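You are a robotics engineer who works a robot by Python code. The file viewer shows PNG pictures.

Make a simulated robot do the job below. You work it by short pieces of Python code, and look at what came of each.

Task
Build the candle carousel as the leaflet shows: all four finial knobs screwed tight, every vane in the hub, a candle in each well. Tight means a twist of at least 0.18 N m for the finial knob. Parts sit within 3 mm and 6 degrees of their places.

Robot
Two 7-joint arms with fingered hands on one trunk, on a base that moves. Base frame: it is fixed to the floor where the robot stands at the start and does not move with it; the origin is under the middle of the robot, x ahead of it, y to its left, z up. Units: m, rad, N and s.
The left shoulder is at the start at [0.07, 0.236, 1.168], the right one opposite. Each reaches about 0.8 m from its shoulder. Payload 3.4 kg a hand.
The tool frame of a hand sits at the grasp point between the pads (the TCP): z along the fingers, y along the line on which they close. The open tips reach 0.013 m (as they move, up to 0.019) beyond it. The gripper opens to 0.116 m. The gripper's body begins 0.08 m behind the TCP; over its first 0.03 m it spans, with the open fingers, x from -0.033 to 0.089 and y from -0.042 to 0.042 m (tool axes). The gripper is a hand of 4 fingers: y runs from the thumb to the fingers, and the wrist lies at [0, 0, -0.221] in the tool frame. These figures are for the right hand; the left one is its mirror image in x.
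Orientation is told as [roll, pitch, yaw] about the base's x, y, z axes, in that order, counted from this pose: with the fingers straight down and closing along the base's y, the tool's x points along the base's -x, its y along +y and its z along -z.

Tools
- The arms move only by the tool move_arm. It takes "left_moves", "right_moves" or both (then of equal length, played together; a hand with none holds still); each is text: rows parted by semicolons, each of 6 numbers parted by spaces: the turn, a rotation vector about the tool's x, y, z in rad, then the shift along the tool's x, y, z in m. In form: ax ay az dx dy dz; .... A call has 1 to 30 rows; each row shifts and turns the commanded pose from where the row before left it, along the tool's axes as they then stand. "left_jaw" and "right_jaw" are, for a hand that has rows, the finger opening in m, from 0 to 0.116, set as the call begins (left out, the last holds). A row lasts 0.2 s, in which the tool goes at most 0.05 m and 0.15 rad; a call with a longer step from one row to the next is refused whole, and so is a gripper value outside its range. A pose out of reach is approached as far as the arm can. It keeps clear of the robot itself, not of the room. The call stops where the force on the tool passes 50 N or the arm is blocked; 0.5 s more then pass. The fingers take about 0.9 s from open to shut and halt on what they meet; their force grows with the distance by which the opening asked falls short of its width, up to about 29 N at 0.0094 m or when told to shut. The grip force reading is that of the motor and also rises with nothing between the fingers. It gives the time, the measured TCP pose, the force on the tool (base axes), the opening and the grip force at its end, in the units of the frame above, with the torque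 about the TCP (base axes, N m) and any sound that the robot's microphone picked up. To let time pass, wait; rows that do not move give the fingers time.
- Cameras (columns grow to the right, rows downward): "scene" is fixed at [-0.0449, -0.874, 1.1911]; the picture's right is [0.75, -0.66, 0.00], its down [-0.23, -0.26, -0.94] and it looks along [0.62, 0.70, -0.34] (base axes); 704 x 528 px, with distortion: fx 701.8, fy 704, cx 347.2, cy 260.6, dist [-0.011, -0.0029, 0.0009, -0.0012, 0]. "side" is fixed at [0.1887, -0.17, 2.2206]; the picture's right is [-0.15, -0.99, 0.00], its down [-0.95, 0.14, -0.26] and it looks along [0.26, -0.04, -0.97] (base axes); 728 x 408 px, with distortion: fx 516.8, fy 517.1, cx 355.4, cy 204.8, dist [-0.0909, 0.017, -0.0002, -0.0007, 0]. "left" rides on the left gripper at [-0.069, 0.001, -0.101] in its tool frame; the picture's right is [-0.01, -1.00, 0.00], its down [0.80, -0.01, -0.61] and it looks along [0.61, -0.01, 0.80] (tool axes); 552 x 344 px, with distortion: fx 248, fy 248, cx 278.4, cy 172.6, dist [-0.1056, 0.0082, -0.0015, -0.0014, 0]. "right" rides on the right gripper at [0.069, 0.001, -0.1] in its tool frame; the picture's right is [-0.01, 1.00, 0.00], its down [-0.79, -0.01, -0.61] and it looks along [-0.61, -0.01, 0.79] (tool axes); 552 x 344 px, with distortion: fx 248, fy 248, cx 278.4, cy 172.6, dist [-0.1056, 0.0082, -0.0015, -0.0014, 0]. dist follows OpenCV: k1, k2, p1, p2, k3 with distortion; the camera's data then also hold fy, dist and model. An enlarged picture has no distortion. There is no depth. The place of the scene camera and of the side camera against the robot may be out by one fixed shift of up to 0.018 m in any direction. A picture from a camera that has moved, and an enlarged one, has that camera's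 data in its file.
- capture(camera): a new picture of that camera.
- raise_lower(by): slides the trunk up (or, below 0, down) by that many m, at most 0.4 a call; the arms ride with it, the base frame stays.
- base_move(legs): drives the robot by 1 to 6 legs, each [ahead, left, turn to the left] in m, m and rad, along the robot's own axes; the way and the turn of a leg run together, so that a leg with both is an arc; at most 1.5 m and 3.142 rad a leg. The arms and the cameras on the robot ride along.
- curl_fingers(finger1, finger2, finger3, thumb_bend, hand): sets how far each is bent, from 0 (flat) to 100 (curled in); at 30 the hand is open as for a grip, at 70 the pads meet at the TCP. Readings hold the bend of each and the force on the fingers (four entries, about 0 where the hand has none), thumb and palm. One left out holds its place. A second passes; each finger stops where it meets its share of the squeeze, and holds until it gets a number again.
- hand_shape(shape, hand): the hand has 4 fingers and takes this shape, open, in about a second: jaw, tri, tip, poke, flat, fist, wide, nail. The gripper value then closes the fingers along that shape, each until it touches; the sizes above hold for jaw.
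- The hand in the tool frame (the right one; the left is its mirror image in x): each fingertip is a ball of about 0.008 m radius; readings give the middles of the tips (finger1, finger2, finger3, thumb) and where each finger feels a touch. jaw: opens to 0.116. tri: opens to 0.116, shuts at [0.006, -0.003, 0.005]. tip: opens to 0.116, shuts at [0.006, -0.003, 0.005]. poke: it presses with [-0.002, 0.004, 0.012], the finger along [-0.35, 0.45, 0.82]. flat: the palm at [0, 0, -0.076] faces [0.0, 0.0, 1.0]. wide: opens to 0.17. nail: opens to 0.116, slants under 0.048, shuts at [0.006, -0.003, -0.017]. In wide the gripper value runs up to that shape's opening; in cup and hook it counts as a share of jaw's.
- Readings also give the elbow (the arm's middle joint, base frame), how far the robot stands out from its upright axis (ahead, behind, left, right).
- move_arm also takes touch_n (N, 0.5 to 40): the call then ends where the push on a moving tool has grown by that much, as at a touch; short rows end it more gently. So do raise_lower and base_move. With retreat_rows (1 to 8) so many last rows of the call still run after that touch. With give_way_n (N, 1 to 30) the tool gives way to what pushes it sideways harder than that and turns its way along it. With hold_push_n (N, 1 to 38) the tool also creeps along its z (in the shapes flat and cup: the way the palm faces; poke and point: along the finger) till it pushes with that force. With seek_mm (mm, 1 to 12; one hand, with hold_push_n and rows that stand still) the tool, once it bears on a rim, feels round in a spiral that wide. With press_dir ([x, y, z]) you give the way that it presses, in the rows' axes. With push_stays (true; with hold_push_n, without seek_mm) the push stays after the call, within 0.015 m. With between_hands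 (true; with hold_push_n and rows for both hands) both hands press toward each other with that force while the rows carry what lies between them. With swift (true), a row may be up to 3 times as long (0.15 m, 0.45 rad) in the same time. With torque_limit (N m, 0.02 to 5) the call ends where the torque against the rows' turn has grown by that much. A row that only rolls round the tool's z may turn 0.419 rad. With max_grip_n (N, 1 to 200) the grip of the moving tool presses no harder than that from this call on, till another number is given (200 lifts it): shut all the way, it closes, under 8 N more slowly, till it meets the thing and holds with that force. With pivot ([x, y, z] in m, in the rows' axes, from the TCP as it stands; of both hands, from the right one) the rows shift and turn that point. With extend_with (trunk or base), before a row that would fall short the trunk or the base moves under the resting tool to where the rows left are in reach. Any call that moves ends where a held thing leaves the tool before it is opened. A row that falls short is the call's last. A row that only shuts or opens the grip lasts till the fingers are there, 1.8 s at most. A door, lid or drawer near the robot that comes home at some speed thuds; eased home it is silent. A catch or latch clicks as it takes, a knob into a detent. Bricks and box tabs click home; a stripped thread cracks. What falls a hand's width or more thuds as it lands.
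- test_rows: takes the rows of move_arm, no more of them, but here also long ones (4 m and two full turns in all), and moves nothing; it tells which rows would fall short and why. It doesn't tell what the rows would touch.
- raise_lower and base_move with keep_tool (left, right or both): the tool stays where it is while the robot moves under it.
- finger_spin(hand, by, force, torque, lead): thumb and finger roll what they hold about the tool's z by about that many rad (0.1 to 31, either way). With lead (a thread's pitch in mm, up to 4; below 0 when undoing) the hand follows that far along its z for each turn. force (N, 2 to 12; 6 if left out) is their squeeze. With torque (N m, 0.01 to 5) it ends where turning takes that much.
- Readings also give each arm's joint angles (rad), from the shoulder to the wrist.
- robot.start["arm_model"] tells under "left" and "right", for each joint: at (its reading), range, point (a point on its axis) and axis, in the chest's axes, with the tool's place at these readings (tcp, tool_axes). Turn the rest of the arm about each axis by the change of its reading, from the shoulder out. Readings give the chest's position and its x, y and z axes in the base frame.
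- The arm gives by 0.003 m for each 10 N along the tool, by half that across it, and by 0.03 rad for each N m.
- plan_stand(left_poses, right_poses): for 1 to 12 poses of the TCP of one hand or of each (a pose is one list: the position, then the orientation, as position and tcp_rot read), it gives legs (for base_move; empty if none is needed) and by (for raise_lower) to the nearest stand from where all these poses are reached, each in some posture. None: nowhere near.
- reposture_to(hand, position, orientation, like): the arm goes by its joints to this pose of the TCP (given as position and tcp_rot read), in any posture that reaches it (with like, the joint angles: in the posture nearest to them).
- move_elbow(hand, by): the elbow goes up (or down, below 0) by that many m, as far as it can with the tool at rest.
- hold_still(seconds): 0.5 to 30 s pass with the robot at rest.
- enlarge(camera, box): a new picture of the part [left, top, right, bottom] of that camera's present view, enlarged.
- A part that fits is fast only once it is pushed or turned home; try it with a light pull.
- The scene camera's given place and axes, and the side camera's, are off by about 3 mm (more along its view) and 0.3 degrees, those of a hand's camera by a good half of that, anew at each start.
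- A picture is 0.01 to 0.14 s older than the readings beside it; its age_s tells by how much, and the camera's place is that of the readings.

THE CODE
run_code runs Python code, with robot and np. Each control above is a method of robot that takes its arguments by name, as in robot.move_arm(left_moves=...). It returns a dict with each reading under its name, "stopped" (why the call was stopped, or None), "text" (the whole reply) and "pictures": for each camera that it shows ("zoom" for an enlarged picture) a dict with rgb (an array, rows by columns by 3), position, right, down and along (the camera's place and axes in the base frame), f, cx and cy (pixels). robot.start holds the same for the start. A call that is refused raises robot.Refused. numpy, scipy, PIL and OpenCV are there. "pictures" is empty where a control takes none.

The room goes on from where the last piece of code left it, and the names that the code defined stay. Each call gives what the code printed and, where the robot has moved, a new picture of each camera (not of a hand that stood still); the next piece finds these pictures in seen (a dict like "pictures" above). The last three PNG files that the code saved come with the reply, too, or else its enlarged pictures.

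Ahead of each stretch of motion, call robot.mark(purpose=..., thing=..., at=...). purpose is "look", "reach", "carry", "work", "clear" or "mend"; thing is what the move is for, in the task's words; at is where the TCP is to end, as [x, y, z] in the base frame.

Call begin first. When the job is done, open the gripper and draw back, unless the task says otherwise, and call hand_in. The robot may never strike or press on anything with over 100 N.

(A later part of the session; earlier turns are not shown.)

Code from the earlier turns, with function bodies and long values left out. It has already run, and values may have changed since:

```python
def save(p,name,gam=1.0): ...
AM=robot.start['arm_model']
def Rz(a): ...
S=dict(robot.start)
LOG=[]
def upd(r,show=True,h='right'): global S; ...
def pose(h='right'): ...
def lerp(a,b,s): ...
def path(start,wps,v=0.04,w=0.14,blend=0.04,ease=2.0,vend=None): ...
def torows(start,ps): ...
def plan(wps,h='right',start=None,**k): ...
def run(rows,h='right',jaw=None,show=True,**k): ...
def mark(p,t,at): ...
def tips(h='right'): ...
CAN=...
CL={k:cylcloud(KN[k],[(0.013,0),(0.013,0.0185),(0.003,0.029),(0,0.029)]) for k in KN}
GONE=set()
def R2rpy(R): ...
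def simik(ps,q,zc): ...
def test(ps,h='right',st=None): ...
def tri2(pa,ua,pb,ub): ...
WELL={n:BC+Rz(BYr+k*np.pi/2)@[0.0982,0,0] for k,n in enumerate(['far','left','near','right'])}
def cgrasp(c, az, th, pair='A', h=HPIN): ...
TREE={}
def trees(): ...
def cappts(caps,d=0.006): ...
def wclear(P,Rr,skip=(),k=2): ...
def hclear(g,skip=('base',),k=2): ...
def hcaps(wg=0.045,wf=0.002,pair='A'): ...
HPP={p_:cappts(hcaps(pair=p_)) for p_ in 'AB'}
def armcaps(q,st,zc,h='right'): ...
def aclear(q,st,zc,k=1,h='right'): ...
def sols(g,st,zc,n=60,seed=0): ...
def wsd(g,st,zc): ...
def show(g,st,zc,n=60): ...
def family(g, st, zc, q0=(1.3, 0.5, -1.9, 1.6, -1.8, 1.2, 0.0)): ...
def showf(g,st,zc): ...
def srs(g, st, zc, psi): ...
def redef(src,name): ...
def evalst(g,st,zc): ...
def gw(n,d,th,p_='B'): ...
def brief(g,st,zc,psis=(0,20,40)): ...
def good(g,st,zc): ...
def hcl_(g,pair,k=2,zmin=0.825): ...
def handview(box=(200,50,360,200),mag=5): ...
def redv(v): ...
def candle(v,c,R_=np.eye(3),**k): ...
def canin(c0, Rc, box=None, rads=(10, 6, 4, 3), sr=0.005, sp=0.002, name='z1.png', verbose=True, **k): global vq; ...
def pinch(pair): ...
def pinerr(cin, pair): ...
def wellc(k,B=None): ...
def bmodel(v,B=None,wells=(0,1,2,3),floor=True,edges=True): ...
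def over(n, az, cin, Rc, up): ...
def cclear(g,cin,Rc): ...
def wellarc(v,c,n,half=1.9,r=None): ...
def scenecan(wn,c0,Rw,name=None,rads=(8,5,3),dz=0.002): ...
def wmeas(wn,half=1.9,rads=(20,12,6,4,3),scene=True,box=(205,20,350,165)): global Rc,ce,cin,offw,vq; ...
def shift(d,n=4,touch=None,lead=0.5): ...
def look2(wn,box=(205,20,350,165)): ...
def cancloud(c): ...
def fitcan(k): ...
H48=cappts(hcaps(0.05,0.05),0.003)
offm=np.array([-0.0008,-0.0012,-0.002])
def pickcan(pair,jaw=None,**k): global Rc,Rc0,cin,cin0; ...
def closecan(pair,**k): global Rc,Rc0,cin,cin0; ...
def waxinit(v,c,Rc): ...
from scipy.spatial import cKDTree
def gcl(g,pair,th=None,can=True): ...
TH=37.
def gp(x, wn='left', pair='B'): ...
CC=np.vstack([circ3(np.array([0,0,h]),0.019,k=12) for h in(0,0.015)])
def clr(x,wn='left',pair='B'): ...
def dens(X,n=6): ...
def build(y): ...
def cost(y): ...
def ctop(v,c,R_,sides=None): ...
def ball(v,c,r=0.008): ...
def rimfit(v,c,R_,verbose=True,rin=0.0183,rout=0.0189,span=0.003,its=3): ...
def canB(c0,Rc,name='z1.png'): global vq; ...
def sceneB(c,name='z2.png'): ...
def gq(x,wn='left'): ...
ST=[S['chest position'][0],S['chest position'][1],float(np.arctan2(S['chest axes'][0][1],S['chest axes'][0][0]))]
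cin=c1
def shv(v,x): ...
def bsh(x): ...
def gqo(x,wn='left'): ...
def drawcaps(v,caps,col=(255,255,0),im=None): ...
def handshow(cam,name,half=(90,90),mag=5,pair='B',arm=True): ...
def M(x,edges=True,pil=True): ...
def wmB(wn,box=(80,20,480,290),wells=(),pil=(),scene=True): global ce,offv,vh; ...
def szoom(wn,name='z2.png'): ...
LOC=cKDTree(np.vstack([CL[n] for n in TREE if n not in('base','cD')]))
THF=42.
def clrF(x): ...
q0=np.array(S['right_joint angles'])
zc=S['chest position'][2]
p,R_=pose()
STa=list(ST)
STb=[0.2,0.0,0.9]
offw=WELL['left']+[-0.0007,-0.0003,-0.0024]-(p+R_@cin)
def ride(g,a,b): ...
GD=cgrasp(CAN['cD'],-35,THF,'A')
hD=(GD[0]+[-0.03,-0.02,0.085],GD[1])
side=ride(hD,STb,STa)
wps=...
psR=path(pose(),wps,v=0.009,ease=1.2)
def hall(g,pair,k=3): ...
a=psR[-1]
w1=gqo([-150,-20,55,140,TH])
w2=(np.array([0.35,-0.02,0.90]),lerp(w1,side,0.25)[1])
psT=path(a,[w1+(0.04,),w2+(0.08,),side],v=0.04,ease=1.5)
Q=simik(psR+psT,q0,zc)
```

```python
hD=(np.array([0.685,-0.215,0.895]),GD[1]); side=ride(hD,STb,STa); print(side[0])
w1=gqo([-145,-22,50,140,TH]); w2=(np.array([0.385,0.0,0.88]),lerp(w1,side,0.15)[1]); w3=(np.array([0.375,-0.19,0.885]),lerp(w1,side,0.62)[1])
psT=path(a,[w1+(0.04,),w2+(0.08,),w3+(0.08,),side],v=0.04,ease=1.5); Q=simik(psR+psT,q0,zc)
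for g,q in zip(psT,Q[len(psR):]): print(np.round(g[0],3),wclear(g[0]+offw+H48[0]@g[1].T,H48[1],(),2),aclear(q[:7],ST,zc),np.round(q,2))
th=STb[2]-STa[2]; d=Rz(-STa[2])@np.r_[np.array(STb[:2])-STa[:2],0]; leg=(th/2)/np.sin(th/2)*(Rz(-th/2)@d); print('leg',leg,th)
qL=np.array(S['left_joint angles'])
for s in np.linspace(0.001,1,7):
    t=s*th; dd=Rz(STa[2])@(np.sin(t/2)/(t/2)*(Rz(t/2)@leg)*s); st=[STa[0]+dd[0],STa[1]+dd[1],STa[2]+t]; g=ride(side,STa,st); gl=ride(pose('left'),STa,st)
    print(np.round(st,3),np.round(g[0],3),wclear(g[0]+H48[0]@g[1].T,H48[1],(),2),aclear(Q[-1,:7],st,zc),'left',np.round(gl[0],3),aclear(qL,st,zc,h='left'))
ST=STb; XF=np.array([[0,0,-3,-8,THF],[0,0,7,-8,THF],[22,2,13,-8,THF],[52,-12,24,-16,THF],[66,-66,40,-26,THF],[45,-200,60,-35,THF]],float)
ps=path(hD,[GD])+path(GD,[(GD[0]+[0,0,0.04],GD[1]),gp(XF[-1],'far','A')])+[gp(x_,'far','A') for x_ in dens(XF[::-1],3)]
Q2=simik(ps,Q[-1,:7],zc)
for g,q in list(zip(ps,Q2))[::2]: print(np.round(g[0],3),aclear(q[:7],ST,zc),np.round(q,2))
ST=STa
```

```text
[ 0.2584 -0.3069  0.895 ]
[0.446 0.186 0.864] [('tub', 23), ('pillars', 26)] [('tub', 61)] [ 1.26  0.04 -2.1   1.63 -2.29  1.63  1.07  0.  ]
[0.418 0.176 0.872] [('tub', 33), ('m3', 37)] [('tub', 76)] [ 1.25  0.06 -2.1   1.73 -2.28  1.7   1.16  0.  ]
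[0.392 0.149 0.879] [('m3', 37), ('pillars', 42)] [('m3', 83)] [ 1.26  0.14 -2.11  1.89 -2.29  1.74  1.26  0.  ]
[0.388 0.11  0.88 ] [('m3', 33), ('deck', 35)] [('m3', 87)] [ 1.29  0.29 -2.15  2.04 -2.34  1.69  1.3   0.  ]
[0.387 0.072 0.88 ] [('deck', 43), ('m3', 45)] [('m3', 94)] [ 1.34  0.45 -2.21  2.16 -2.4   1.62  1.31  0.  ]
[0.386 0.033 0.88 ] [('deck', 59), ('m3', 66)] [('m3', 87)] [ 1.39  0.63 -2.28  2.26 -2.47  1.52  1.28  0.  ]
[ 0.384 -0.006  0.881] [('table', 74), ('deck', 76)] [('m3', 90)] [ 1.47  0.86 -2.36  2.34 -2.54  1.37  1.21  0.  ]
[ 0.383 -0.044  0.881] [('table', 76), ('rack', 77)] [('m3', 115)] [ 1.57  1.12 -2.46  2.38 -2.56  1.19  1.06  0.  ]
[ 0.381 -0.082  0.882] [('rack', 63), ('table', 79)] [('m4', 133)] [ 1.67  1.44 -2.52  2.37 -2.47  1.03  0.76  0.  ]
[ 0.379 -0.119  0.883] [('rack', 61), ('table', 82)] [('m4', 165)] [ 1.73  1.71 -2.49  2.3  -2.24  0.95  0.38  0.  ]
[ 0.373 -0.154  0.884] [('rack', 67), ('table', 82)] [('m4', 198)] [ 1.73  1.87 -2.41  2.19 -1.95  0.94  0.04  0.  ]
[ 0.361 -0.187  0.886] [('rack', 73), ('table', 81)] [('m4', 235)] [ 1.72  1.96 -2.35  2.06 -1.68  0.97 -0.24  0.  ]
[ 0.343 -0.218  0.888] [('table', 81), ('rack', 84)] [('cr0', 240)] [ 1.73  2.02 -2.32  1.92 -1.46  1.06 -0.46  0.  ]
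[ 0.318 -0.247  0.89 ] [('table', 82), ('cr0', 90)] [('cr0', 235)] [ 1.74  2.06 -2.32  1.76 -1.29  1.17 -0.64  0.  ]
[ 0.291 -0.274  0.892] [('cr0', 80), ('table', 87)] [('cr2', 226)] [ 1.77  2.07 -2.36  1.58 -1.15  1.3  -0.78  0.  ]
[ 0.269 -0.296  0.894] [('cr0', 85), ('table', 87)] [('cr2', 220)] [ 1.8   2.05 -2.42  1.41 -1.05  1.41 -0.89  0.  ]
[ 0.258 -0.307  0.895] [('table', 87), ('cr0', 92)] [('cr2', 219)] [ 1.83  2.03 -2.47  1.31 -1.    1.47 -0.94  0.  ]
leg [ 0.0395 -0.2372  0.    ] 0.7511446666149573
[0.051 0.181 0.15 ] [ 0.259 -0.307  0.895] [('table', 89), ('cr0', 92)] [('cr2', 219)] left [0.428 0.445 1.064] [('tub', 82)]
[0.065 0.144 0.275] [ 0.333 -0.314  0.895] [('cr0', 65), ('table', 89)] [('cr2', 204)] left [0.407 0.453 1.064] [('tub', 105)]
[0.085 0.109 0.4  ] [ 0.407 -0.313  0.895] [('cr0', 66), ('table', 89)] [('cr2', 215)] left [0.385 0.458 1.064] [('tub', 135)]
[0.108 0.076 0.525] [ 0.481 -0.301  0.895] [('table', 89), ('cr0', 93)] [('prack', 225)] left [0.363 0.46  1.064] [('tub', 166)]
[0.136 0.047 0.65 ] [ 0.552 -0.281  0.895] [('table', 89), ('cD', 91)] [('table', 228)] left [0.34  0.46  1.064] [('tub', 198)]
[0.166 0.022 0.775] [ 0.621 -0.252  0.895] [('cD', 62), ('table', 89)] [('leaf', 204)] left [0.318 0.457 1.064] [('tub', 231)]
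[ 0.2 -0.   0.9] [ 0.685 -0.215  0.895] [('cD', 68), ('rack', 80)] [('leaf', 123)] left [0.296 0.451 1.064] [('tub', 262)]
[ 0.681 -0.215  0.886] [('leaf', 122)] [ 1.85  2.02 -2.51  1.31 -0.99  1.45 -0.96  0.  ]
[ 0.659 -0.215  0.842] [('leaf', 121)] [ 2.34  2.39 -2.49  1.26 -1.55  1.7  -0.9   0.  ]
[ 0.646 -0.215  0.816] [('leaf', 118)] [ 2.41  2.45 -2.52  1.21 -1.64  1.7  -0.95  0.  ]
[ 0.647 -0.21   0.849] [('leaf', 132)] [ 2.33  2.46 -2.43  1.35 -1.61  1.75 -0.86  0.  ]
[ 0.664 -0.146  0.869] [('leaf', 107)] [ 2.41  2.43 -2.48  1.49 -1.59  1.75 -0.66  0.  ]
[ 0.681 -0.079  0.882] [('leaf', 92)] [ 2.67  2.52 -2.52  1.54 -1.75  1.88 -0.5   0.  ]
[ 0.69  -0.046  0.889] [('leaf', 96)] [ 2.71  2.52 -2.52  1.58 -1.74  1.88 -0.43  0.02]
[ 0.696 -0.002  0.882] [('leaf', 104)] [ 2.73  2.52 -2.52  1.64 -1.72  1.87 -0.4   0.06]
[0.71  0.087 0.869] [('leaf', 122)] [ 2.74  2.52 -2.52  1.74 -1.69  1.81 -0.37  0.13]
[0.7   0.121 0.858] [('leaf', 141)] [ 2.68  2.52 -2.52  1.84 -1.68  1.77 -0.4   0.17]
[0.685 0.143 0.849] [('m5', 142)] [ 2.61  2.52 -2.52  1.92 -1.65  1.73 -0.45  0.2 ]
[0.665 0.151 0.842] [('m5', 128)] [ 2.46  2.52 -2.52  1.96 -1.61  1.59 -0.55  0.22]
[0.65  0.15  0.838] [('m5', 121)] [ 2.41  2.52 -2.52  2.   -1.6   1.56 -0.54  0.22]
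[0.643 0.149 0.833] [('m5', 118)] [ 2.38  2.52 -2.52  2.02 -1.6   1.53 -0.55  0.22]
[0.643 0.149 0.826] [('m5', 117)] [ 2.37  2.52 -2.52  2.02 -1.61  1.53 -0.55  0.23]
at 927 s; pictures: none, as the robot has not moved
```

```python
print(np.round(AM['right']['axis'],3))
for st in ([0.2,0,0.9],[0.2,-0.03,0.85],[0.22,-0.04,0.8],[0.2,0,0.5]):
    print(st,'outermost D',[round(float(wsd(gp(x_,'far','A'),st,1.29)),3) for x_ in XF[:4]])
    for az in (-35,-8,15):
        G=cgrasp(CAN['cD'],az,THF,'A'); print('   ',az,wclear(G[0]+H48[0]@G[1].T,H48[1],('cD','table'),1),brief(G,st,1.29,psis=(-40,-20,0,20)))
LQ=[(np.round(l['right_joint angles'],2).tolist(),np.round(l['right_elbow'],2).tolist(),l['clock']) for l in LOG[-40:]]; print(LQ[::3])
```

```text
    u0=(pt0[3]-pt0[1])*[1,0,1]/Lu; q4=q4+0.199; n0=AX0[3]; B0=np.c_[u0,n0,np.cross(u0,n0)]
    R3=np.stack([U,N,np.cross(U,N)],2)@B0.T
    q123=Rot.from_matrix(R3).as_davenport(AX0[:3],'intrinsic')
    alt=np.c_[q123[:,0]+np.pi,np.pi-q123[:,1],q123[:,2]+np.pi]; alt=(alt+np.pi)%(2*np.pi)-np.pi
    R4=R3@Rot.from_rotvec(q4[:,None]*AX0[3]).as_matrix(); Rw=R4.transpose(0,2,1)@Rc@Q0r.T
    w=Rot.from_matrix(Rw).as_davenport(AX0[4:],'intrinsic'); neg=w[:,1]<0; w[neg]=w[neg]*[1,-1,1]+[np.pi,0,np.pi]
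    w[:,0]=(w[:,0]+5.5)%(2*np.pi)-5.5; w[:,2]=(w[:,2]+np.pi)%(2*np.pi)-np.pi
    A=Rz(st[2]); o=np.array([st[0],st[1],zc])
    return np.c_[q123,q4,w],o+E@A.T,o+A@W,o+A@Sh0

[[ 0.    -1.     0.001]
 [-0.709 -0.001 -0.705]
 [-0.386 -0.837  0.389]
 [-0.15   0.473  0.868]
 [ 0.922  0.384 -0.05 ]
 [-0.384  0.923 -0.003]
 [ 0.003 -0.002 -1.   ]]
[0.2, 0, 0.9] outermost D [0.521, 0.515, 0.528, 0.529]
    -35 [('table', 10)] D 0.506 [-0.5, 0.5, 0.9, 1.2, -2.1, 2.0, -1.0] c147 m0.04 | [-0.7, 0.6, 0.7, 1.2, -1.8, 1.8, -1.0] c149 m0.21 | [-0.8, 0.8, 0.6, 1.2, -1.5, 1.6, -0.9] c150 m0.34 | [-1.0, 1.0, 0.4, 1.2, -1.2, 1.4, -1.0] c150 m0.19
    -8 [('table', 10)] D 0.501 [-0.4, 0.5, 0.8, 1.3, -2.3, 2.1, -1.3] c109 m-0.05 | [-0.6, 0.7, 0.6, 1.3, -2.0, 1.9, -1.2] c110 m0.12 | [-0.7, 0.9, 0.4, 1.3, -1.7, 1.7, -1.2] c110 m0.30 | [-0.8, 1.1, 0.2, 1.3, -1.4, 1.5, -1.2] c110 m0.33
    15 [('table', 10)] D 0.485 [-0.4, 0.5, 0.6, 1.4, -2.5, 2.1, -1.6] c108 m-0.08 | [-0.5, 0.7, 0.4, 1.4, -2.2, 1.9, -1.4] c108 m0.07 | [-0.7, 0.9, 0.3, 1.4, -1.9, 1.7, -1.3] c108 m0.26 | [-0.7, 1.1, 0.1, 1.4, -1.6, 1.5, -1.3] c107 m0.43
[0.2, -0.03, 0.85] outermost D [0.543, 0.537, 0.55, 0.549]
    -35 [('table', 10)] D 0.494 [-0.4, 0.5, 0.8, 1.3, -2.0, 1.9, -0.9] c149 m0.07 | [-0.6, 0.7, 0.6, 1.3, -1.7, 1.7, -0.8] c151 m0.26 | [-0.8, 0.8, 0.4, 1.3, -1.5, 1.5, -0.8] c151 m0.40 | [-0.9, 1.1, 0.3, 1.3, -1.2, 1.4, -0.9] c151 m0.28
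    -8 [('table', 10)] D 0.494 [-0.4, 0.5, 0.6, 1.3, -2.2, 2.0, -1.2] c110 m-0.03 | [-0.5, 0.7, 0.4, 1.3, -1.9, 1.9, -1.1] c110 m0.15 | [-0.6, 1.0, 0.2, 1.3, -1.6, 1.7, -1.1] c110 m0.34 | [-0.6, 1.2, -0.0, 1.3, -1.3, 1.5, -1.1] c109 m0.53
    15 [('table', 10)] D 0.482 [-0.3, 0.6, 0.5, 1.4, -2.4, 2.1, -1.5] c108 m-0.08 | [-0.4, 0.8, 0.3, 1.4, -2.1, 1.9, -1.3] c107 m0.09 | [-0.5, 1.0, 0.0, 1.4, -1.8, 1.7, -1.2] c106 m0.28 | [-0.4, 1.2, -0.3, 1.4, -1.5, 1.5, -1.2] c106 m0.49
[0.22, -0.04, 0.8] outermost D [0.543, 0.538, 0.551, 0.547]
    -35 [('table', 10)] D 0.477 [-0.5, 0.5, 0.7, 1.4, -2.0, 1.9, -0.8] c149 m0.09 | [-0.6, 0.6, 0.5, 1.4, -1.7, 1.7, -0.8] c151 m0.29 | [-0.7, 0.9, 0.4, 1.4, -1.5, 1.5, -0.8] c152 m0.40 | [-0.9, 1.1, 0.2, 1.4, -1.2, 1.3, -0.8] c152 m0.29
    -8 [('table', 10)] D 0.479 [-0.4, 0.5, 0.5, 1.4, -2.2, 2.0, -1.1] c110 m-0.02 | [-0.5, 0.7, 0.3, 1.4, -1.9, 1.8, -1.0] c110 m0.17 | [-0.6, 1.0, 0.1, 1.4, -1.6, 1.6, -1.0] c110 m0.38 | [-0.5, 1.2, -0.1, 1.4, -1.3, 1.4, -1.0] c109 m0.59
    15 [('table', 10)] D 0.470 [-0.3, 0.6, 0.4, 1.5, -2.4, 2.1, -1.4] c107 m-0.08 | [-0.4, 0.8, 0.2, 1.5, -2.1, 1.9, -1.2] c106 m0.10 | [-0.4, 1.0, -0.1, 1.5, -1.8, 1.7, -1.2] c105 m0.31 | [-0.2, 1.3, -0.5, 1.5, -1.5, 1.5, -1.2] c104 m0.52
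[0.2, 0, 0.5] outermost D [0.596, 0.591, 0.605, 0.604]
    -35 [('table', 10)] D 0.518 [-0.0, 0.7, 0.2, 1.1, -2.0, 1.9, -0.8] c150 m0.13 | [-0.0, 0.9, -0.1, 1.1, -1.7, 1.7, -0.8] c151 m0.30 | [0.1, 1.1, -0.5, 1.1, -1.4, 1.5, -0.8] c152 m0.48 | [0.4, 1.2, -1.1, 1.1, -1.1, 1.4, -0.9] c151 m0.64
    -8 [('table', 10)] D 0.525 [0.2, 0.7, -0.1, 1.1, -2.2, 2.0, -1.2] c110 m0.02 | [0.2, 0.8, -0.4, 1.1, -1.8, 1.8, -1.1] c110 m0.17 | [0.4, 1.0, -0.8, 1.1, -1.5, 1.7, -1.1] c110 m0.34 | [0.7, 1.1, -1.4, 1.1, -1.2, 1.5, -1.1] c110 m0.51
    15 [('table', 10)] D 0.518 [0.2, 0.6, -0.2, 1.1, -2.4, 2.0, -1.4] c108 m-0.03 | [0.3, 0.8, -0.6, 1.1, -2.0, 1.9, -1.3] c107 m0.11 | [0.5, 1.0, -1.0, 1.1, -1.7, 1.7, -1.3] c107 m0.28 | [0.9, 1.0, -1.6, 1.1, -1.4, 1.6, -1.3] c106 m0.45
[([1.22, 0.8, -2.11, 1.96, -2.19, 1.45, -1.56], [0.42, -0.32, 1.21], 796.3), ([1.75, 0.31, -1.9, 1.74, -1.94, 1.29, -3.0], [0.48, -0.19, 1.34], 803.9), ([1.74, 0.3, -1.92, 1.77, -2.0, 1.29, -2.92], [0.48, -0.19, 1.33], 807.1), ([1.74, 0.3, -1.92, 1.77, -2.0, 1.29, -2.92], [0.47, -0.19, 1.33], 810.0), ([1.79, 0.32, -1.88, 1.79, -1.94, 1.32, -2.95], [0.47, -0.2, 1.35], 815.9), ([1.22, 1.04, -2.2, 1.71, -2.3, 1.35, -1.86], [0.38, -0.37, 1.23], 824.0), ([1.22, 0.1, -2.26, 1.78, -2.67, 1.48, -2.3], [0.45, -0.14, 1.18], 830.7), ([1.22, 0.1, -2.26, 1.77, -2.68, 1.47, -2.3], [0.45, -0.14, 1.18], 833.9), ([1.14, 1.1, -2.14, 1.05, -1.6, 1.31, -1.95], [0.36, -0.38, 1.22], 842.1), ([1.09, 0.59, -1.79, 1.11, -0.8, 0.76, -0.07], [0.43, -0.27, 1.17], 849.9), ([1.28, 1.54, -2.26, 1.77, -2.34, 1.16, 1.11], [0.27, -0.44, 1.27], 856.3), ([1.22, 0.56, -2.05, 2.11, -2.12, 1.84, 1.72], [0.45, -0.26, 1.2], 871.3), ([1.24, 0.01, -2.11, 1.29, -2.3, 1.42, 0.83], [0.4, 0.02, 1.19], 894.2), ([1.22, -0.0, -2.12, 1.26, -2.31, 1.4, 0.84], [0.4, 0.01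, 1.18], 927.5)]
at 927 s; pictures: none, as the robot has not moved
```

```python
STm=[0.2,0.0,0.5]; GD=cgrasp(CAN['cD'],-38,THF,'A')
hD=(np.array([0.67,-0.225,0.89]),GD[1]); side=ride(hD,STm,STa); print(side[0])
w1=gqo([-145,-22,50,140,TH]); w2=(np.array([0.385,0.01,0.88]),lerp(w1,side,0.25)[1])
psT=path(a,[w1+(0.04,),w2+(0.08,),side],v=0.04,ease=1.5); Q=simik(psR+psT,q0,zc)
for g,q in zip(psT,Q[len(psR):]): print(np.round(g[0],3),wclear(g[0]+offw+H48[0]@g[1].T,H48[1],(),2),aclear(q[:7],ST,zc),np.round(q,2))
def legfor(a_,b_):
    th=b_[2]-a_[2]; d=Rz(-a_[2])@np.r_[np.array(b_[:2])-a_[:2],0]; l=(th/2)/np.sin(th/2)*(Rz(-th/2)@d); return [float(l[0]),float(l[1]),float(th)]
def ridecheck(a_,leg,g0,q,H=H48,gl0=None,n=6):
    for s in np.linspace(0.001,1,n):
        t=s*leg[2]; dd=Rz(a_[2])@(np.sin(t/2)/(t/2)*(Rz(t/2)@np.r_[leg[:2],0])*s); st=[a_[0]+dd[0],a_[1]+dd[1],a_[2]+t]; g=ride(g0,a_,st)
        print(np.round(st,3),np.round(g[0],3),wclear(g[0]+H[0]@g[1].T,H[1],(),2),aclear(q,st,zc),'left',aclear(qL,st,zc,h='left'))
leg=legfor(STa,STm); print(leg); ridecheck(STa,leg,side,Q[-1,:7])
ST=STm; up=(GD[0]+[0.01,0,0.06],GD[1]); ps=path(hD,[GD])+path(GD,[up]); Q2=simik(ps,Q[-1,:7],zc); print(np.round(Q2[[4,-1]],2))
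GONE.add('cD'); ridecheck(STm,[0,0,0.4],up,Q2[-1,:7],HPP['A']); GONE.discard('cD')
ST=STb; b=ride(up,STm,STb); ps=path(b,[gp(XF[4],'far','A')])+[gp(x_,'far','A') for x_ in dens(XF[4::-1],3)]; Q3=simik(ps,Q2[-1,:7],zc)
for g,q in list(zip(ps,Q3))[::2]: print(np.round(g[0],3),hcl_(g,'A'),aclear(q[:7],ST,zc),np.round(q,2))
ST=STa
```

```text
[ 0.4145 -0.1917  0.89  ]
[0.446 0.186 0.864] [('tub', 23), ('pillars', 26)] [('tub', 61)] [ 1.26  0.04 -2.1   1.63 -2.29  1.63  1.07  0.  ]
[0.418 0.176 0.872] [('tub', 33), ('m3', 37)] [('tub', 75)] [ 1.25  0.06 -2.1   1.73 -2.28  1.7   1.16  0.  ]
[0.393 0.15  0.879] [('m3', 35), ('pillars', 42)] [('m3', 83)] [ 1.26  0.15 -2.11  1.89 -2.29  1.72  1.25  0.  ]
[0.388 0.113 0.88 ] [('m3', 28), ('deck', 34)] [('m3', 87)] [ 1.3   0.32 -2.13  2.05 -2.32  1.65  1.27  0.  ]
[0.387 0.075 0.88 ] [('deck', 40), ('m3', 41)] [('m3', 88)] [ 1.35  0.51 -2.18  2.18 -2.37  1.54  1.24  0.  ]
[0.387 0.037 0.88 ] [('deck', 54), ('m4', 55)] [('m3', 73)] [ 1.42  0.74 -2.24  2.27 -2.41  1.38  1.15  0.  ]
[0.389 0.    0.881] [('m4', 64), ('deck', 66)] [('m3', 82)] [ 1.5   0.99 -2.3   2.31 -2.38  1.19  0.97  0.  ]
[ 0.392 -0.031  0.882] [('m4', 65), ('deck', 74)] [('m4', 95)] [ 1.58  1.21 -2.35  2.29 -2.24  1.02  0.71  0.  ]
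[ 0.395 -0.059  0.883] [('rack', 68), ('m4', 80)] [('m4', 105)] [ 1.65  1.37 -2.38  2.22 -2.02  0.93  0.4   0.  ]
[ 0.399 -0.085  0.885] [('rack', 61), ('table', 82)] [('m4', 127)] [ 1.69  1.47 -2.38  2.11 -1.74  0.9   0.09  0.  ]
[ 0.403 -0.11   0.886] [('rack', 60), ('table', 82)] [('m4', 145)] [ 1.69  1.51 -2.37  1.96 -1.46  0.93 -0.2   0.  ]
[ 0.406 -0.136  0.887] [('rack', 60), ('table', 81)] [('m4', 173)] [ 1.68  1.5  -2.36  1.78 -1.19  1.   -0.46  0.  ]
[ 0.41  -0.161  0.888] [('rack', 60), ('table', 81)] [('m4', 209)] [ 1.64  1.44 -2.37  1.57 -0.93  1.1  -0.69  0.  ]
[ 0.413 -0.182  0.889] [('rack', 62), ('table', 81)] [('cr0', 221)] [ 1.57  1.36 -2.38  1.38 -0.73  1.22 -0.85  0.  ]
[ 0.415 -0.192  0.89 ] [('rack', 65), ('table', 82)] [('cr0', 216)] [ 1.51  1.31 -2.37  1.26 -0.63  1.28 -0.93  0.  ]
[0.08427815483986886, -0.2205022013705435, 0.35114466661495725]
[0.051 0.181 0.149] [ 0.415 -0.192  0.89 ] [('rack', 67), ('table', 84)] [('cr0', 217)] left [('tub', 82)]
[0.075 0.141 0.219] [ 0.465 -0.206  0.89 ] [('rack', 72), ('table', 84)] [('table', 222)] left [('tub', 79)]
[0.103 0.102 0.29 ] [ 0.515 -0.216  0.89 ] [('rack', 76), ('table', 84)] [('table', 222)] left [('tub', 81)]
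[0.133 0.066 0.36 ] [ 0.567 -0.223  0.89 ] [('cD', 72), ('rack', 78)] [('table', 222)] left [('tub', 84)]
[0.165 0.032 0.43 ] [ 0.618 -0.226  0.89 ] [('cD', 57), ('rack', 78)] [('leaf', 191)] left [('tub', 85)]
[ 0.2 -0.   0.5] [ 0.67  -0.225  0.89 ] [('cD', 64), ('rack', 78)] [('leaf', 143)] left [('tub', 86)]
[[ 1.28  1.17 -2.37  1.17 -0.46  1.14 -1.06  0.  ]
 [ 1.5   1.3  -2.4   1.31 -0.62  1.21 -0.92  0.  ]]
[0.2 0.  0.5] [ 0.656 -0.214  0.876] [('rack', 60), ('table', 70)] [('leaf', 143)] left [('tub', 86)]
[0.2  0.   0.58] [ 0.672 -0.177  0.876] [('rack', 50), ('table', 70)] [('leaf', 110)] left [('tub', 116)]
[0.2  0.   0.66] [ 0.684 -0.139  0.876] [('rack', 49), ('leaf', 59)] [('leaf', 85)] left [('tub', 149)]
[0.2  0.   0.74] [ 0.694 -0.1    0.876] [('leaf', 47), ('rack', 48)] [('leaf', 70)] left [('tub', 186)]
[0.2  0.   0.82] [ 0.7   -0.06   0.876] [('leaf', 39), ('rack', 60)] [('leaf', 59)] left [('tub', 223)]
[0.2 0.  0.9] [ 0.704 -0.02   0.876] [('leaf', 34), ('base', 58)] [('leaf', 53)] left [('tub', 262)]
[ 0.704 -0.008  0.875] [('leaf', 33), ('deck', 62)] [('leaf', 53)] [ 1.49  1.28 -2.39  1.31 -0.6   1.2  -0.9   0.  ]
[0.708 0.051 0.871] [('pillars', 33), ('leaf', 33)] [('leaf', 52)] [ 1.45  1.16 -2.35  1.26 -0.49  1.12 -0.8   0.  ]
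[0.71  0.087 0.869] [('pillars', 30), ('leaf', 33)] [('leaf', 53)] [ 1.43  1.09 -2.33  1.23 -0.43  1.08 -0.74  0.  ]
[0.705 0.104 0.864] [('pillars', 29), ('deck', 30)] [('leaf', 51)] [ 1.4   1.01 -2.31  1.17 -0.42  1.1  -0.75  0.  ]
[0.695 0.139 0.853] [('leaf', 31), ('pillars', 32)] [('leaf', 49)] [ 1.34  0.84 -2.28  1.03 -0.4   1.17 -0.79  0.  ]
[0.675 0.147 0.846] [('pillars', 22), ('deck', 36)] [('leaf', 59)] [ 1.34  0.79 -2.29  1.03 -0.43  1.16 -0.81  0.  ]
[0.657 0.151 0.84 ] [('pillars', 15), ('deck', 30)] [('m0', 63)] [ 1.34  0.77 -2.3   1.07 -0.45  1.14 -0.81  0.  ]
[0.643 0.149 0.836] [('pillars', 12), ('trees', 17)] [('m0', 51)] [ 1.34  0.78 -2.31  1.14 -0.46  1.09 -0.79  0.  ]
[0.643 0.149 0.829] [('pillars', 12), ('trees', 17)] [('m0', 49)] [ 1.32  0.77 -2.3   1.11 -0.45  1.09 -0.8   0.  ]
at 927 s; pictures: none, as the robot has not moved
```

```python
print(test(psR+psT))
mark('clear','candle',psR[-1][0]); r=run(torows(pose(),psR),touch_n=3); tips(); print(1000*(pose()[0]-psR[-1][0]))
g=pose(); print(wclear(g[0]+offw+H48[0]@g[1].T,H48[1],(),3))
v=handview(box=(160,40,300,160),mag=6); save((255*(v['rgb']/255.)**0.6).astype(np.uint8),'z1.png'); szoom('left')
```

```text
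every row is in reach
right fingertips at the last pose, as now bent (base frame): [[0.417, -0.208, 0.875], [0.38, -0.195, 0.898], [0.433, -0.162, 0.898], [0.43, -0.199, 0.874]]
t 931.5 stop: None | p [0.4606, 0.1911, 0.8607] rpy [ -0.5  37.  144. ] F [-0.1, 0.1, 0.7] M [-0.05, 0.0, -0.01] w 0.0 g 0.0
   >> right joints allow a turn about the tool's z of: [2.269, -4.189]
tips tool [[0.0188, 0.0069, 0.0023], [-0.0184, 0.031, 0.0037], [-0.0193, -0.0311, 0.0037], [0.0192, -0.0081, 0.0029]] forces [0.1, 0.0, 0.0, 0.1, 0.0, 0.0]
[0.5502 0.0096 0.1129]
[('pillars', 13), ('tub', 18), ('base', 34)]
at 932 s; pictures: scene, right, side, z1.png, z2.png
```

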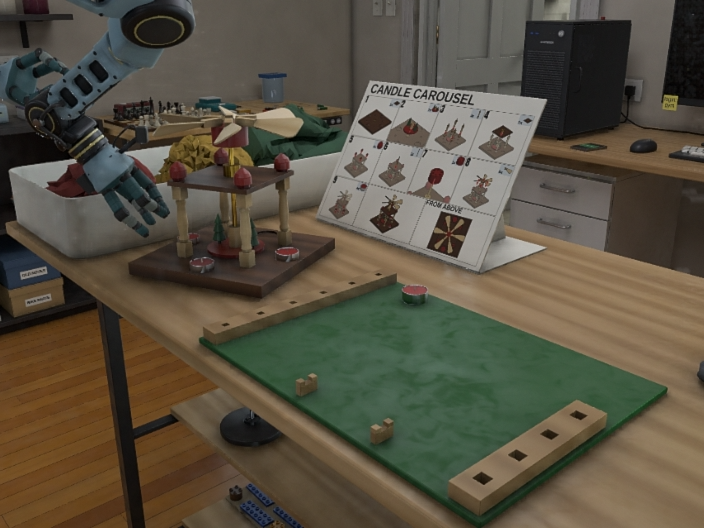

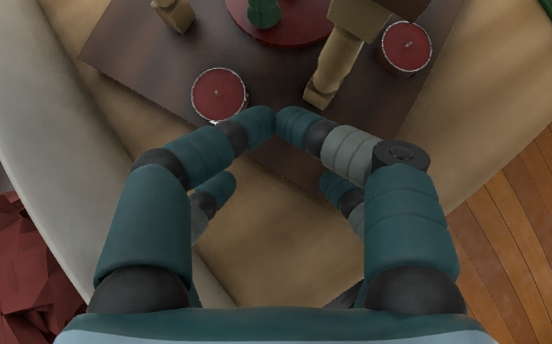

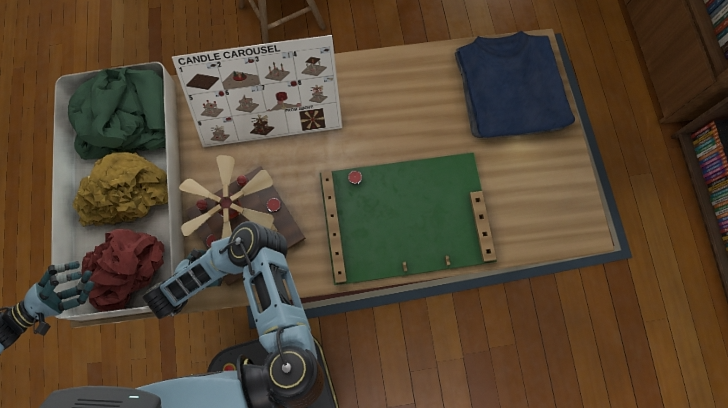

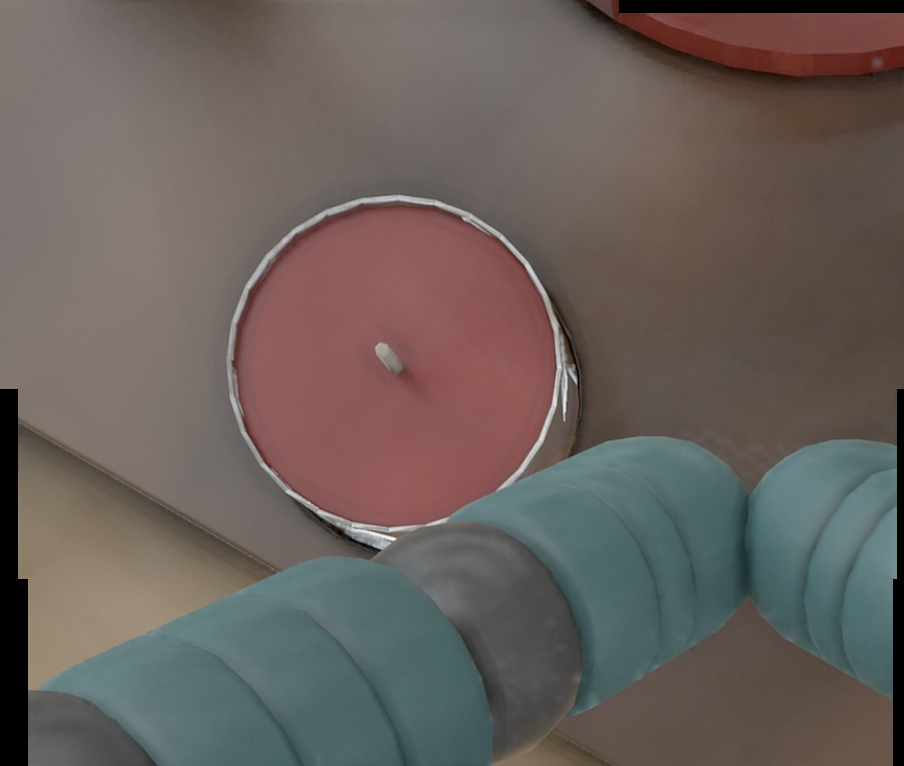

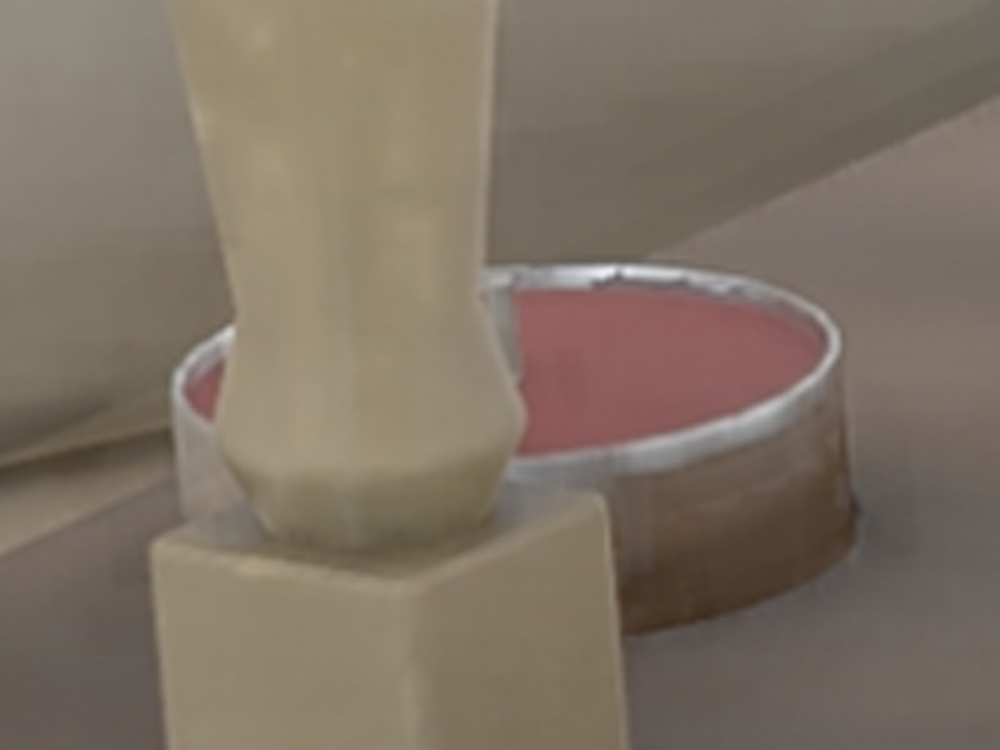

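```python
a=pose(); psT=path(a,[w1+(0.04,),(np.array([0.383,0.01,0.88]),lerp(w1,side,0.22)[1],0.08),side],v=0.04,ease=2.0)
print(min(wclear(g[0]+offw+H48[0]@g[1].T,H48[1],(),1)[0][::-1] for g in psT))
mark('reach','candle',side[0]); r=run(torows(a,psT),jaw=0.05); print(S['right_joint angles'],S['right_elbow'],S['chest position'],1000*(pose()[0]-side[0]))
q=np.array(S['right_joint angles'])
if not r['stopped'] and np.linalg.norm(pose()[0]-side[0])<0.006 and q[1]<1.57:
    mark('reach','candle',hD[0]); r=upd(robot.base_move(legs=[leg])); print(S['robot x, y, heading'],S['chest position'],S['chest axes'],S['left_position'],S['right_joint angles'],r['text'][:300])
```

```text
(22, 'tub')
t 935.0 stop: None | p [0.4129, -0.1927, 0.8909] rpy [  0.2 -42.2 121.5] F [0.1, -0.2, -0.2] M [-0.02, 0.0, 0.02] w 0.0495 g 0.1
   >> right joints allow a turn about the tool's z of: [3.84, -2.094]
[1.325, 1.372, -2.094, 1.299, -0.744, 1.319, -0.86] [0.2644, -0.295, 1.2592] [0.0507, 0.1777, 1.2911] [-1.6265 -0.9624  0.9   ]
t 937.7 stop: None | p [0.6656, -0.2283, 0.894] rpy [  0.3 -42.  141.3] F [-0.6, 0.2, 0.1] M [-0.03, 0.03, -0.01] w 0.0495 g 0.1
[0.2016, -0.0045, 0.495] [0.1876, 0.0016, 1.2914] [[0.8798, 0.4754, 0.0053], [-0.4753, 0.8798, -0.0069], [-0.008, 0.0035, 1.0]] [0.4627, 0.375, 1.0653] [1.307, 1.335, -2.096, 1.237, -0.716, 1.337, -0.888] clock: 937.7
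left_position: [0.4627, 0.375, 1.0653]
left_tcp_rot: [1.588, -0.52, -2.33]
left_wrist_force: [0.1, 0.3, -0.1]
left_moment: [0.0, -0.03, 0.0]
left_grip_width: 0.0237
left_grasp_force: 0.0
left_shape: jaw
left_bend: [62.0, 62.0, 62.0, 62.0]
left_finger forces: [0.0, 0.0, 0.0, 0.0, 0.0, 0.
at 938 s; pictures: scene, right, left, side
```

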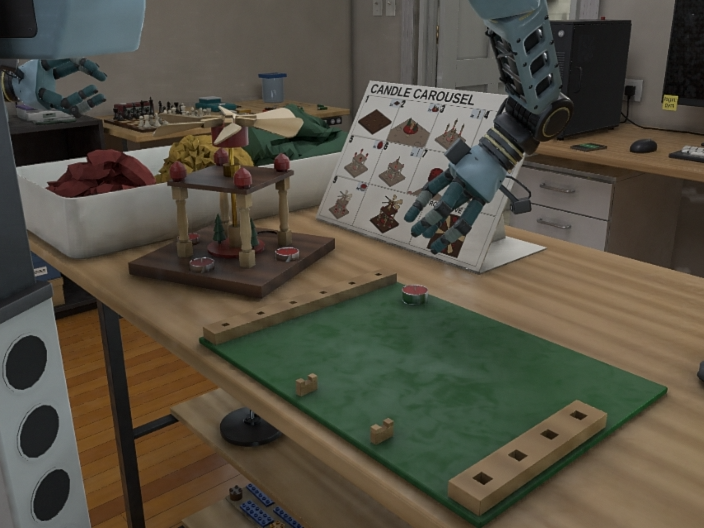

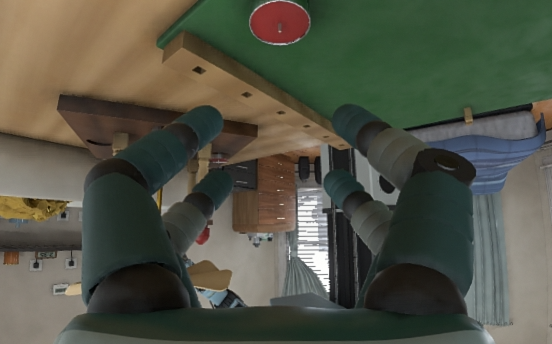

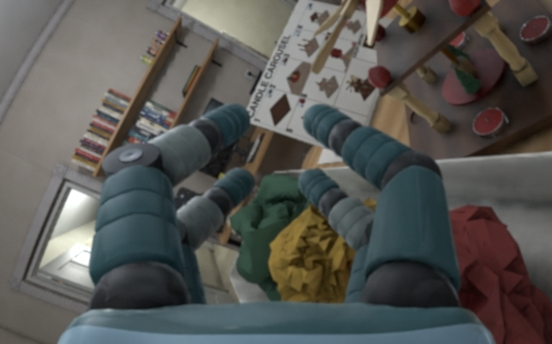

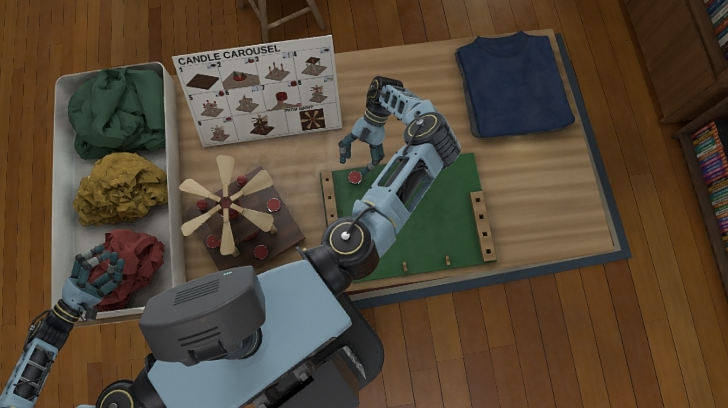

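```python
ST=[S['chest position'][0],S['chest position'][1],float(np.arctan2(S['chest axes'][0][1],S['chest axes'][0][0]))]; zc=S['chest position'][2]
p,R_=pose(); fitcan('cD')
cin,Rc=canin(R_.T@(CAN['cD']-p-offm),R_.T,box=(225,0,335,75),rads=(30,20,12,6,4,3),sp=0.003); print('offm',1000*(CAN['cD']-p-R_@cin),'pinerr',1000*pinerr(cin,'A'))
```

```text
cD [-0.11 -0.09]
fit n 82 med|r| 0.48 inl 0.98 x [ 0.0617  0.0015  0.0848 -0.0002  0.0009] sd [0.0001 0.     0.0003 0.0025 0.0026]
offm [-1.4671  1.4777 -1.9936] pinerr [ 18.0975 -12.2786  76.3101]
at 938 s; pictures: z1.png
```

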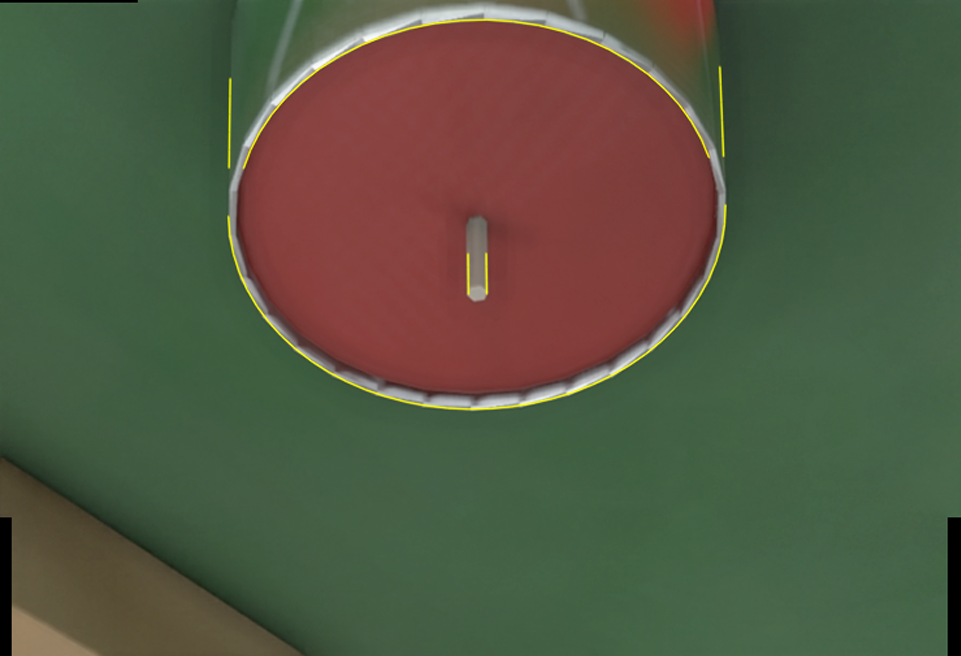

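```python
offm=CAN['cD']-p-R_@cin; GD=cgrasp(CAN['cD']-offm,-38.7,THF,'A'); hov=(GD[0]+[0,0,0.02],GD[1])
mark('reach','candle',GD[0]); r=run(plan([hov],v=0.025,ease=1.5)); p,R_=pose()
cin,Rc=canin(R_.T@(CAN['cD']-p-offm),R_.T,rads=(20,12,6,4,3)); print('offm',1000*(CAN['cD']-p-R_@cin),'pinerr',1000*pinerr(cin,'A'))
e=pinerr(cin,'A')
if np.linalg.norm(e-[0,0,0.02])<0.005: ok=pickcan('A'); print(ok)
```

```text
t 940.2 stop: None | p [0.6495, -0.215, 0.8345] rpy [ -0.3 -42.1 141.5] F [-0.6, -0.1, 0.1] M [0.01, -0.01, 0.01] w 0.0495 g 0.1
   >> right joints allow a turn about the tool's z of: [4.014, -2.094]
fit n 106 med|r| 0.4 inl 0.96 x [ 0.0367  0.0019  0.0269 -0.0015  0.0003] sd [0.     0.     0.0001 0.0016 0.0016]
offm [-1.2367  0.471  -2.1933] pinerr [ 2.2467  0.0923 16.5862]
t 941.5 stop: None | p [0.6467, -0.2158, 0.8177] rpy [ -0.4 -42.2 141.4] F [-0.2, -0.5, 0.2] M [0.02, -0.02, -0.02] w 0.0495 g 0.0
   >> right joints allow a turn about the tool's z of: [4.014, -2.094]
tips tool [[0.019, 0.0322, 0.0048], [-0.0189, 0.0327, 0.0034], [-0.0187, -0.0329, 0.004], [0.019, -0.0324, 0.0049]] forces [0.1, 0.0, 0.1, 0.1, 0.0, 0.0]
fit n 105 med|r| 0.41 inl 0.91 x [ 0.0269  0.0008  0.0138 -0.0001 -0.0003] sd [0.0001 0.     0.0001 0.0015 0.0015]
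pinch error along / across / up -0.15 -0.47 0.26
t 943.8 stop: None | p [0.6468, -0.216, 0.8176] rpy [ -0.3 -42.2 141.4] F [0.2, -0.6, -0.8] M [-0.01, -0.01, 0.02] w 0.0262 g 6.6
   >> right joints allow a turn about the tool's z of: [4.014, -2.094]
tips tool [[0.0185, 0.025, 0.0053], [-0.0188, 0.0076, 0.0022], [-0.0187, -0.0064, 0.0022], [0.0195, -0.0245, 0.0031]] forces [5.4, 0.0, 0.1, 0.1, 5.4, 0.1]
True [58.0, 71.0, 72.0, 58.0] [[0.0174, 0.0194, 0.0054], None, None, [0.0198, -0.0193, 0.0041]]
fit n 87 med|r| 0.48 inl 0.86 x [ 0.0268  0.0001  0.0133  0.0002 -0.0085] sd [0.0001 0.     0.0002 0.0017 0.0016]
change [-0.0809 -0.7652 -0.4886] [ 0.0134 -0.4845 -0.    ] pinch in candle [ 0.187  -0.3764 11.999 ]
True
at 944 s; pictures: scene, right, side, z1.png
```

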